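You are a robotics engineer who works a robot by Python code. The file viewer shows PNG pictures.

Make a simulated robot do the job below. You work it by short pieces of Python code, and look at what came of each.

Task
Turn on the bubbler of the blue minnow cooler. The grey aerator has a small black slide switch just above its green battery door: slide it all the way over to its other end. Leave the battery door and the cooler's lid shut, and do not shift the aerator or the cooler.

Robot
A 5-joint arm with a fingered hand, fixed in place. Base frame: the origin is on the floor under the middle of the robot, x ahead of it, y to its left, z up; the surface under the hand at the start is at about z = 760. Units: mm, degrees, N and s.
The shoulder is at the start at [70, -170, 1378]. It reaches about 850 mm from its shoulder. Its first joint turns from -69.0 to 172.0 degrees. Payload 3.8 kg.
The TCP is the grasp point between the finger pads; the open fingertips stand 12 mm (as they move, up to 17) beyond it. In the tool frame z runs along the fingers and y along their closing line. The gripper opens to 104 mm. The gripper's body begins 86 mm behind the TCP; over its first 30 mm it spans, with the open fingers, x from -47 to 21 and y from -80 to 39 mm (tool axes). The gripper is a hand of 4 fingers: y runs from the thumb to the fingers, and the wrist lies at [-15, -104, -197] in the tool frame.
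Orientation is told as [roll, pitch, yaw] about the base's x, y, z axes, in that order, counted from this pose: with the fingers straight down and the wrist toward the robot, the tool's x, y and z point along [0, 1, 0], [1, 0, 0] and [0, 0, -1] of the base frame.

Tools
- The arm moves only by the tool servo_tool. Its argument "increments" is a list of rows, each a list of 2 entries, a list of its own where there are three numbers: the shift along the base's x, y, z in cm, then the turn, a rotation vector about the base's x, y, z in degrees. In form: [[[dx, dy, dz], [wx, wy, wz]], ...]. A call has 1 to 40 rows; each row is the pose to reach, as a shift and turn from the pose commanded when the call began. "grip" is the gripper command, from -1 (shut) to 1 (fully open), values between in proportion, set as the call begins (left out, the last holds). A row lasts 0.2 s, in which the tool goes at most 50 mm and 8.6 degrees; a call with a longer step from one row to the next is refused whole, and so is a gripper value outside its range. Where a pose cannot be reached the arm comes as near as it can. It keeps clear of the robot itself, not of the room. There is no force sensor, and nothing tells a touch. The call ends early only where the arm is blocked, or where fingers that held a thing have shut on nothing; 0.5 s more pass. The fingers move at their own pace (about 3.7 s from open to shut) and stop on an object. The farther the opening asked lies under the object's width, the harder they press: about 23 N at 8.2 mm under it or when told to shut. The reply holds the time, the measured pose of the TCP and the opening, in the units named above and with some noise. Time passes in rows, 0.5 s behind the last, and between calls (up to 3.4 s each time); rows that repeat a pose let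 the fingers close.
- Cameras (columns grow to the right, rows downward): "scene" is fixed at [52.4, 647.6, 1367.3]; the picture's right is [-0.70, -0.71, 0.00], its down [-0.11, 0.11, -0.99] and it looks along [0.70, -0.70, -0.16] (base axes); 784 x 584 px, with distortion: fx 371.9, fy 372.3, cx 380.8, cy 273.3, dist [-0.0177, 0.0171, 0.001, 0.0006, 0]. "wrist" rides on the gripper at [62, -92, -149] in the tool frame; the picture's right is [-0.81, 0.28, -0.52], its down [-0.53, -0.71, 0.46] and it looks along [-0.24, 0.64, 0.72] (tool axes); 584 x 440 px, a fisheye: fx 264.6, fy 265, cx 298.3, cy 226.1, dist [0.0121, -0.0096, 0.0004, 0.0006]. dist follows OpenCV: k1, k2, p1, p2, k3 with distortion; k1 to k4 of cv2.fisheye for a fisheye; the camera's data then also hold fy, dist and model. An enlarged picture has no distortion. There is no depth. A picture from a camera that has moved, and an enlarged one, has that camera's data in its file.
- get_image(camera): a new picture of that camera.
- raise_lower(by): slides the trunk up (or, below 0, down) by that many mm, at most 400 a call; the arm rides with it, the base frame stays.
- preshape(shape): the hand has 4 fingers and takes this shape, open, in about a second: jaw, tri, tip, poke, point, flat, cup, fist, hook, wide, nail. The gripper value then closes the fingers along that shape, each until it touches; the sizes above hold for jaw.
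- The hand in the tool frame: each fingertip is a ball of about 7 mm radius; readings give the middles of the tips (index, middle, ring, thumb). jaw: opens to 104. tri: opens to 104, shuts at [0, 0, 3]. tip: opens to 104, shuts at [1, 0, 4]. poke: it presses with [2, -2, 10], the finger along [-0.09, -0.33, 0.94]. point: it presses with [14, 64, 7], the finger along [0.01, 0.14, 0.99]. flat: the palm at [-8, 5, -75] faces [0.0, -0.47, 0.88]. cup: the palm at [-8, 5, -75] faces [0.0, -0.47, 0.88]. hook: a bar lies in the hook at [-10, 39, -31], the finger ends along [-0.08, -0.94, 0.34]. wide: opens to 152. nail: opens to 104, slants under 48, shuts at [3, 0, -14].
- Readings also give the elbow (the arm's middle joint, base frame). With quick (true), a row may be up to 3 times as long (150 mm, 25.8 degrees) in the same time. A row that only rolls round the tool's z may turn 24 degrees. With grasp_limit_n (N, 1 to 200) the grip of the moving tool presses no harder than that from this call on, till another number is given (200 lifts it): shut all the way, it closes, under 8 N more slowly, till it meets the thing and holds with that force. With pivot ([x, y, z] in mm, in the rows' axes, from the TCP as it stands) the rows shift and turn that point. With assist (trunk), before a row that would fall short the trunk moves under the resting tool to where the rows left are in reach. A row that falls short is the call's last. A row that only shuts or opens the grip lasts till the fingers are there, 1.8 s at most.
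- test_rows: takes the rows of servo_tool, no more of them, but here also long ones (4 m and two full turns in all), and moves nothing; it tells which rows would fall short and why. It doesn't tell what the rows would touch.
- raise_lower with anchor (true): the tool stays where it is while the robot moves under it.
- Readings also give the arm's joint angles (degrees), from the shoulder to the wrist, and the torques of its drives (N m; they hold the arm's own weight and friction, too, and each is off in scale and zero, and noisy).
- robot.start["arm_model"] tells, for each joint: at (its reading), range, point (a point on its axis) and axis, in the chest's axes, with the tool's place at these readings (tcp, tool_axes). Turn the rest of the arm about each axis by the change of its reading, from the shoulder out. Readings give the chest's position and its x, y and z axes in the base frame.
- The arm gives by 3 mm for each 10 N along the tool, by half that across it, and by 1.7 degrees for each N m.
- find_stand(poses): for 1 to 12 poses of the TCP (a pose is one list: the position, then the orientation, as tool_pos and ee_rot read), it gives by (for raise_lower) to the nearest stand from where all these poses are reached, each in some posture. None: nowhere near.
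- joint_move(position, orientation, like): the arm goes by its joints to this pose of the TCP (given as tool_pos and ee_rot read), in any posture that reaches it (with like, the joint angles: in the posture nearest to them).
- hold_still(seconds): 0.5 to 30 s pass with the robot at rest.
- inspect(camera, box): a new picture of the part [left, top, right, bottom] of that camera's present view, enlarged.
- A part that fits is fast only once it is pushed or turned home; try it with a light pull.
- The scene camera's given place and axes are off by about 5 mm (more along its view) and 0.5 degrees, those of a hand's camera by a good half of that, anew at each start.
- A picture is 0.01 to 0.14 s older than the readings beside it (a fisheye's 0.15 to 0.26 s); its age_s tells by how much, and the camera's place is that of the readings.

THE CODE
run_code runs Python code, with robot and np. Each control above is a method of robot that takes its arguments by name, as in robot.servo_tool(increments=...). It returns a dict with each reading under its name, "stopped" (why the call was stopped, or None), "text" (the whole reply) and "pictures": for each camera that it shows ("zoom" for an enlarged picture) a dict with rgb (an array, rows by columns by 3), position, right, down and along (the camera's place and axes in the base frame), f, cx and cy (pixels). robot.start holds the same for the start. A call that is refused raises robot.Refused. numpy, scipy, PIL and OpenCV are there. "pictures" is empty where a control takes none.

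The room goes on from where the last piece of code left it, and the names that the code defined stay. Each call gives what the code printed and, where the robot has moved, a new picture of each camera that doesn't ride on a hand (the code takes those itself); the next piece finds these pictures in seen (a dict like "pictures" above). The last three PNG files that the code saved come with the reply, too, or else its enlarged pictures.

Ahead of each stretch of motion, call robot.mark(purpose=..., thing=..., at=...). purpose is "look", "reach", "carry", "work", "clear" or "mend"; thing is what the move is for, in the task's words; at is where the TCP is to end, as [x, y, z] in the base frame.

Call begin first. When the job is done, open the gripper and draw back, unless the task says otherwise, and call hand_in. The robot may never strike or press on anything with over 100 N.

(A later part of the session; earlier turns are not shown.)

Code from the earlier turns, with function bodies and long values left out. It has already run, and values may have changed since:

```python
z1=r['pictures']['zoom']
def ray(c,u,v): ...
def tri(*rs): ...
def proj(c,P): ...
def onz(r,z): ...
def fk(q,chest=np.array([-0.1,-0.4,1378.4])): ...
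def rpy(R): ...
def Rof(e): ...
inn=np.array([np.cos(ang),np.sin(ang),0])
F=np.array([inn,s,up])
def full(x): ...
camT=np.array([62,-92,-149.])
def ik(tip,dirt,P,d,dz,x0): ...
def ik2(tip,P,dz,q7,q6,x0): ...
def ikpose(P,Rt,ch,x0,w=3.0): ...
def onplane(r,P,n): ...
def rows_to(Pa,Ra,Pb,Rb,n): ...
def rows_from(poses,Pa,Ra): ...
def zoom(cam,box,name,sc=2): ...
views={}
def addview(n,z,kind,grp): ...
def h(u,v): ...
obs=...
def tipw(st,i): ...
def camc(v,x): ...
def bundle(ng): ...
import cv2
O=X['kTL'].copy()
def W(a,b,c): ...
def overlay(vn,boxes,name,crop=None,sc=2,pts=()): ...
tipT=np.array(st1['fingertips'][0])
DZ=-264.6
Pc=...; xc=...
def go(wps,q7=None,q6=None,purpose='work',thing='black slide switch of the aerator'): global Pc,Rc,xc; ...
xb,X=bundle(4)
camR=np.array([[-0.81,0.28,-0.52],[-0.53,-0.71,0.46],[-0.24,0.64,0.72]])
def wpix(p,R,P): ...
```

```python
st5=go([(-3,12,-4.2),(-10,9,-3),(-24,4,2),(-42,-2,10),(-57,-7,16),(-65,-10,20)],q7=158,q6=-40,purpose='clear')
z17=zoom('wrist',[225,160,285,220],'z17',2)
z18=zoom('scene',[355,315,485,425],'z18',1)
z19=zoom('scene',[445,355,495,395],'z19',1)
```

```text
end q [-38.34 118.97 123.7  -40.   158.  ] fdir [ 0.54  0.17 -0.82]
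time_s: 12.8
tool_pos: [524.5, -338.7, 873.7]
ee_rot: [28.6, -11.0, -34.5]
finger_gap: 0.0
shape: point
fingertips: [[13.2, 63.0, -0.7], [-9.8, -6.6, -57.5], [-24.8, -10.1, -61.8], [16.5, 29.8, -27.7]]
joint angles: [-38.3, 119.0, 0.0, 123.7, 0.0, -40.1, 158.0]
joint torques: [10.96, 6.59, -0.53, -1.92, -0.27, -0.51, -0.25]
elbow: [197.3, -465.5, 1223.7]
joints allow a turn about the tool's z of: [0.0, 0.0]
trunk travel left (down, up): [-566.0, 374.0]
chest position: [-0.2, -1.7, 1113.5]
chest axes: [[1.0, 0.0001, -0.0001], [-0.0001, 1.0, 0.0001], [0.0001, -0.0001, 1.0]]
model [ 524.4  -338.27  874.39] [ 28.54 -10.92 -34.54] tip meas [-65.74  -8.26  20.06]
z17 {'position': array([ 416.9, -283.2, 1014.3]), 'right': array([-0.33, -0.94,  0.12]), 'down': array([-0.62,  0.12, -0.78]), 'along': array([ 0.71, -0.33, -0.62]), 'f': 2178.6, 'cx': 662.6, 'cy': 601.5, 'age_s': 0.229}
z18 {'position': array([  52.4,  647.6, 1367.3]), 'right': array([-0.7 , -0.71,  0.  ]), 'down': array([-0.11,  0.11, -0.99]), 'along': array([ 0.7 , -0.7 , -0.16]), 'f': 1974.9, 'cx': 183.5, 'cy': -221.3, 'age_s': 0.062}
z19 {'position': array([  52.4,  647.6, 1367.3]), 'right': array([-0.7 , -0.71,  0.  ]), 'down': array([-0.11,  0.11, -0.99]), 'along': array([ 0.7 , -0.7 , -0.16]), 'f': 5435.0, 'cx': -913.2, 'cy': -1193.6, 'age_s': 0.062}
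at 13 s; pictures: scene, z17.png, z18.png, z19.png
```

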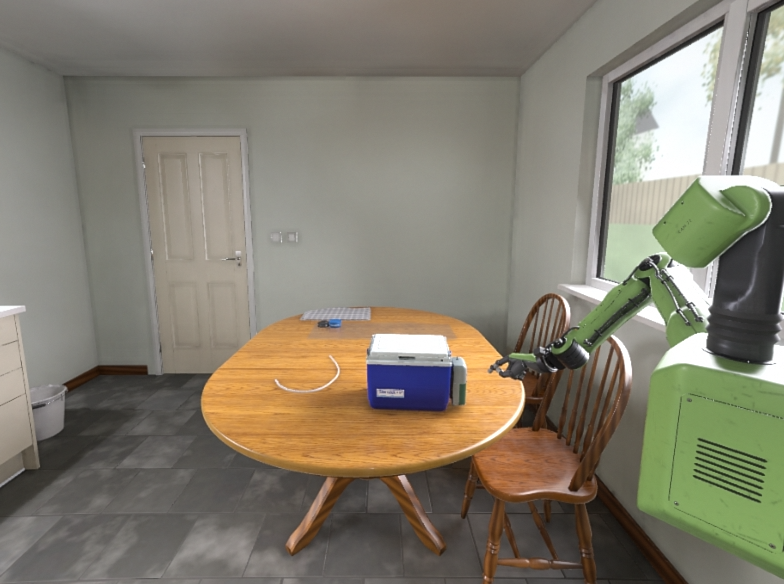

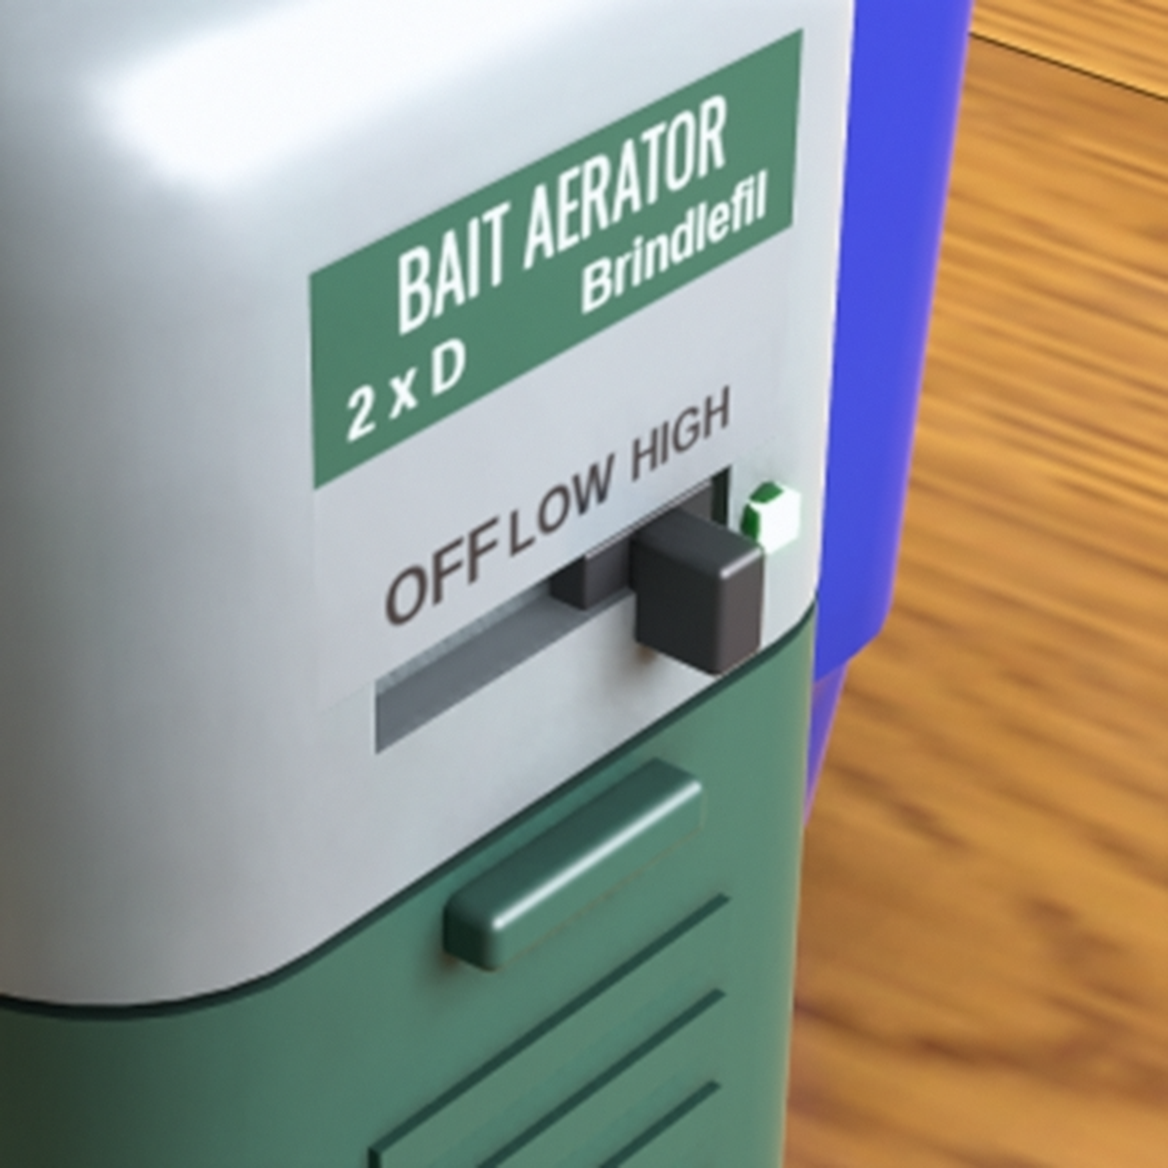

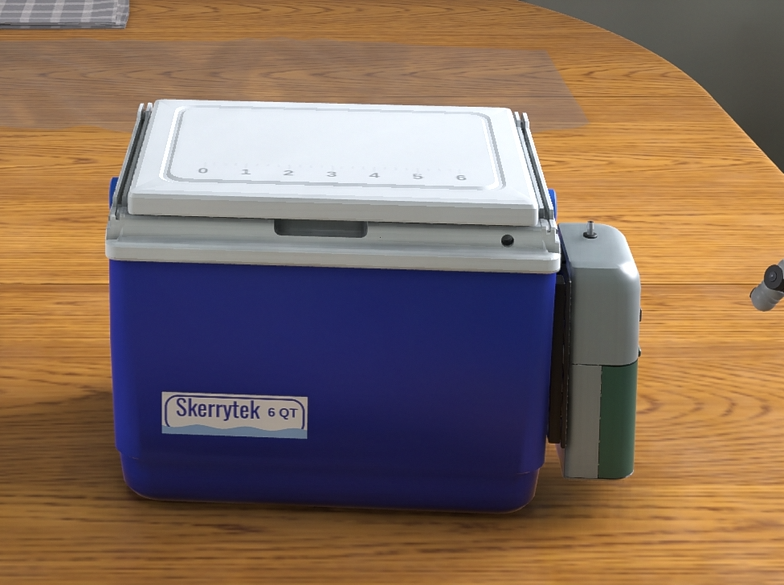

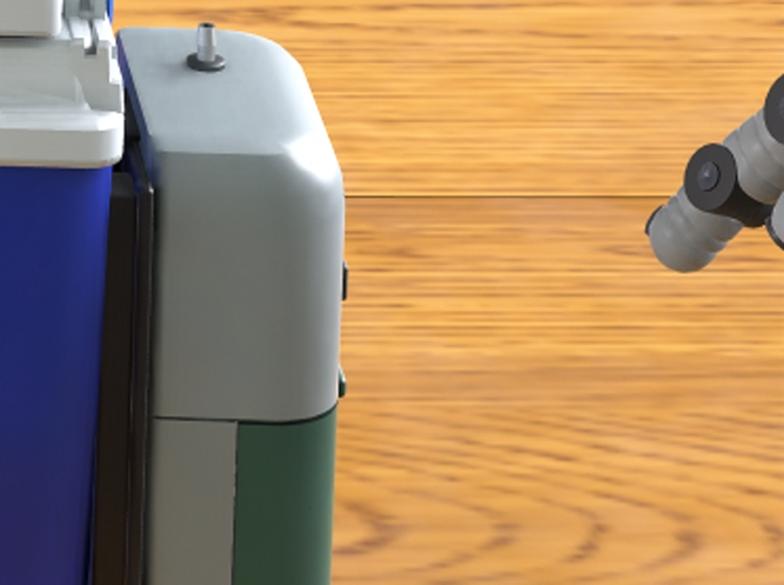

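```python
addview('z17',z17,'w',4)
for n,uv in dict(labTL=(309,274),labTR=(804,27),labBL=(314,490),labBR=(793,224),slotBL=(376,755),slotTR=(731,464)).items(): obs[n].append(('z17',h(*uv)))
xb,X=bundle(5)
c=camc(views['z17'],xb)
k0=F@((X['kTL']+X['kTR'])/2-O)
k1=np.mean([F@(onplane(ray(c,*h(*uv)),W(k0[0],0,0),inn)-O) for uv in ((722,576),(764,549))],0)
sl,sr=(F@(X['slotBL']-O))[1],(F@(X['slotTR']-O))[1]
print('knob before',k0,'after',k1,'from left end before',k0[1]-sl,'from right end now',sr-k1[1])
g=lambda z:cv2.cvtColor(z['rgb'][90:520,100:635],cv2.COLOR_RGB2GRAY).astype(np.float32)
print('cooler shift px',cv2.phaseCorrelate(g(z1),g(z18)))
```

```text
cost 27.12502752814683 n 88
[[ 3.4   0.79 -0.52  0.19  0.28  0.02]
 [-0.35 -1.88  3.67 -0.12  0.22 -0.1 ]
 [ 0.19 -0.26  0.01  0.07  0.06  0.01]
 [ 0.09 -0.17 -0.18  0.03  0.02  0.03]
 [ 0.06 -0.06 -0.01 -0.01  0.01  0.  ]
 [ 0.12 -0.34  0.03  0.04  0.01  0.02]
 [-0.46  0.8   0.22 -0.14 -0.09 -0.07]]
known [-0.78 -0.29  0.26 -1.64  0.48 -0.78 -1.03 -0.78 -0.87  1.57  0.89 -0.39]
knob before [-0.56  3.28 -1.25] after [-0.56 23.5  -1.75] from left end before 7.257621104630411 from right end now 6.236144472624179
cooler shift px ((0.016749877788413414, -0.008318057417909586), 0.9758784167233482)
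at 13 s; pictures: none, as the robot has not moved
```

```python
robot.mark(purpose='clear',thing='black slide switch of the aerator',at=[float(v) for v in Pc])
print(robot.preshape(shape='jaw')['text'])
z20=zoom('wrist',[190,110,350,270],'z20',1.5)
z21=zoom('scene',[430,330,560,425],'z21',1)
```

```text
time_s: 13.7
tool_pos: [524.7, -338.9, 873.5]
ee_rot: [28.5, -11.0, -34.6]
finger_gap: 97.6
shape: jaw
fingertips: [[5.4, 58.6, 2.8], [-11.5, 54.8, 4.5], [-26.8, 51.8, 1.9], [1.5, -55.4, 3.1]]
joint angles: [-38.4, 119.1, 0.0, 123.6, 0.0, -39.9, 158.1]
joint torques: [11.14, 6.12, -0.32, -1.76, -0.21, -0.82, -0.29]
elbow: [196.4, -466.5, 1221.9]
trunk travel left (down, up): [-566.0, 374.0]
chest position: [-0.3, -1.9, 1113.5]
chest axes: [[1.0, 0.0, 0.0], [0.0, 1.0, 0.0003], [0.0, -0.0003, 1.0]]
z20 {'position': array([ 417.2, -283.6, 1014.3]), 'right': array([-0.33, -0.94,  0.12]), 'down': array([-0.62,  0.12, -0.78]), 'along': array([ 0.71, -0.33, -0.62]), 'f': 863.5, 'cx': 401.2, 'cy': 430.1, 'age_s': 0.241}
z21 {'position': array([  52.4,  647.6, 1367.3]), 'right': array([-0.7 , -0.71,  0.  ]), 'down': array([-0.11,  0.11, -0.99]), 'along': array([ 0.7 , -0.7 , -0.16]), 'f': 2234.6, 'cx': -295.5, 'cy': -333.9, 'age_s': 0.075}
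at 14 s; pictures: scene, z20.png, z21.png
```

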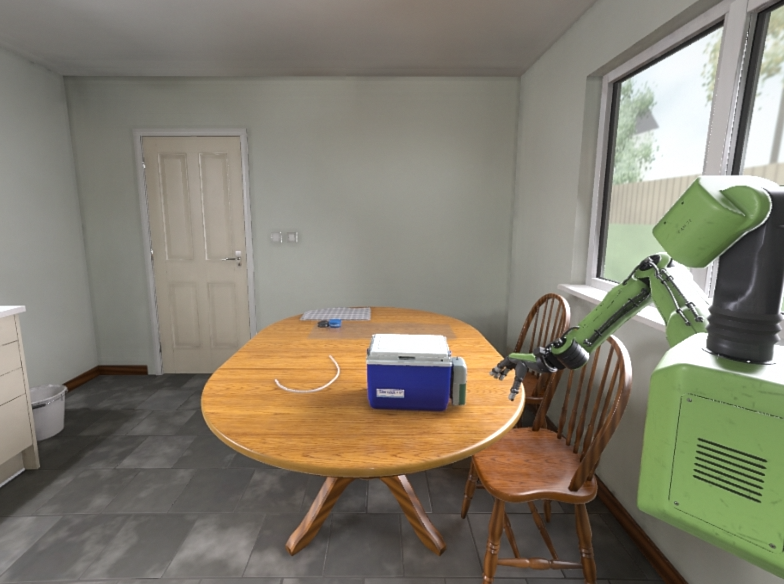

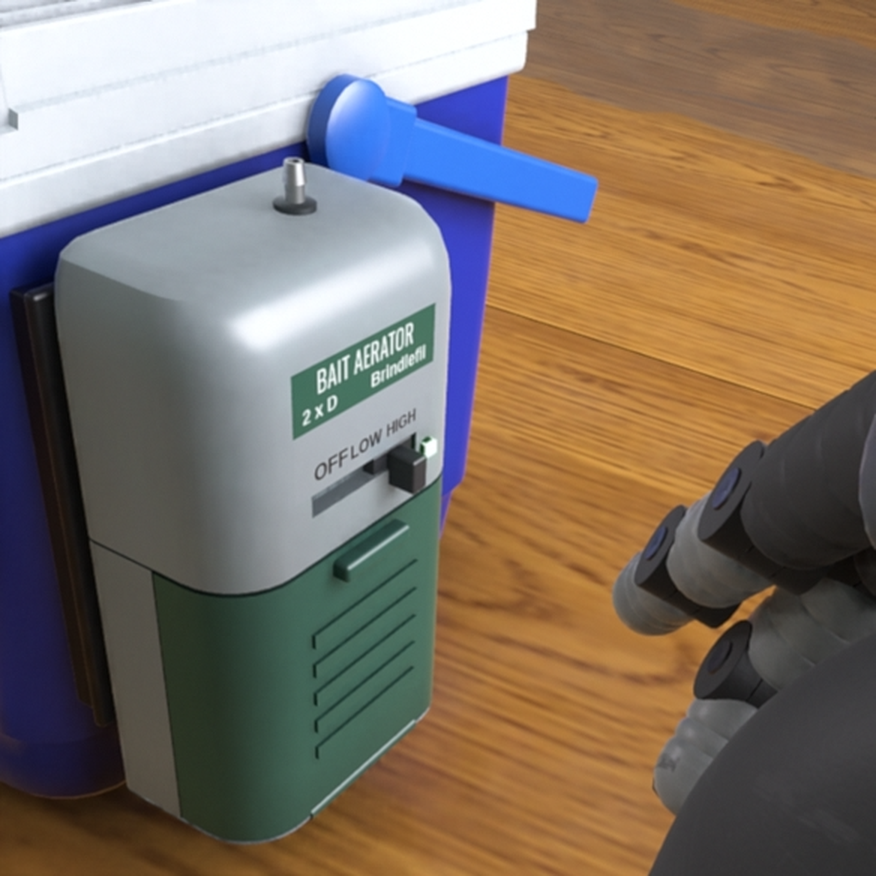

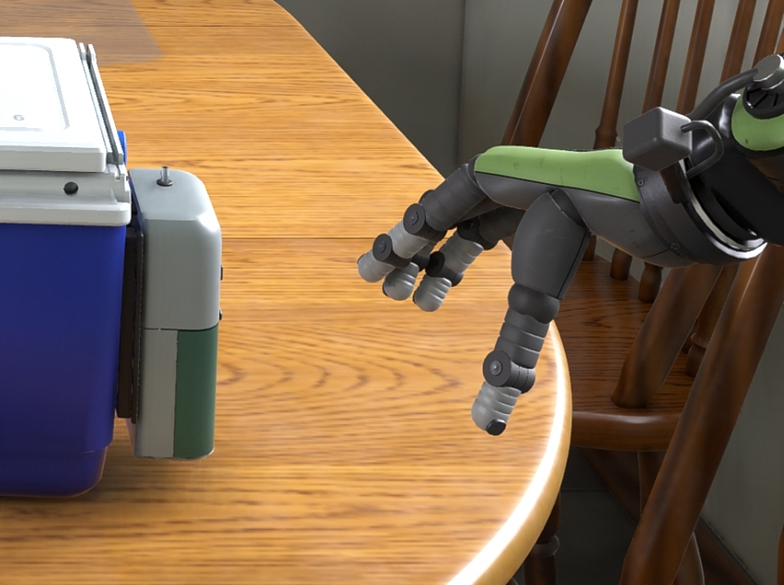

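Request:
hand_in()

```text
Handed in.
```

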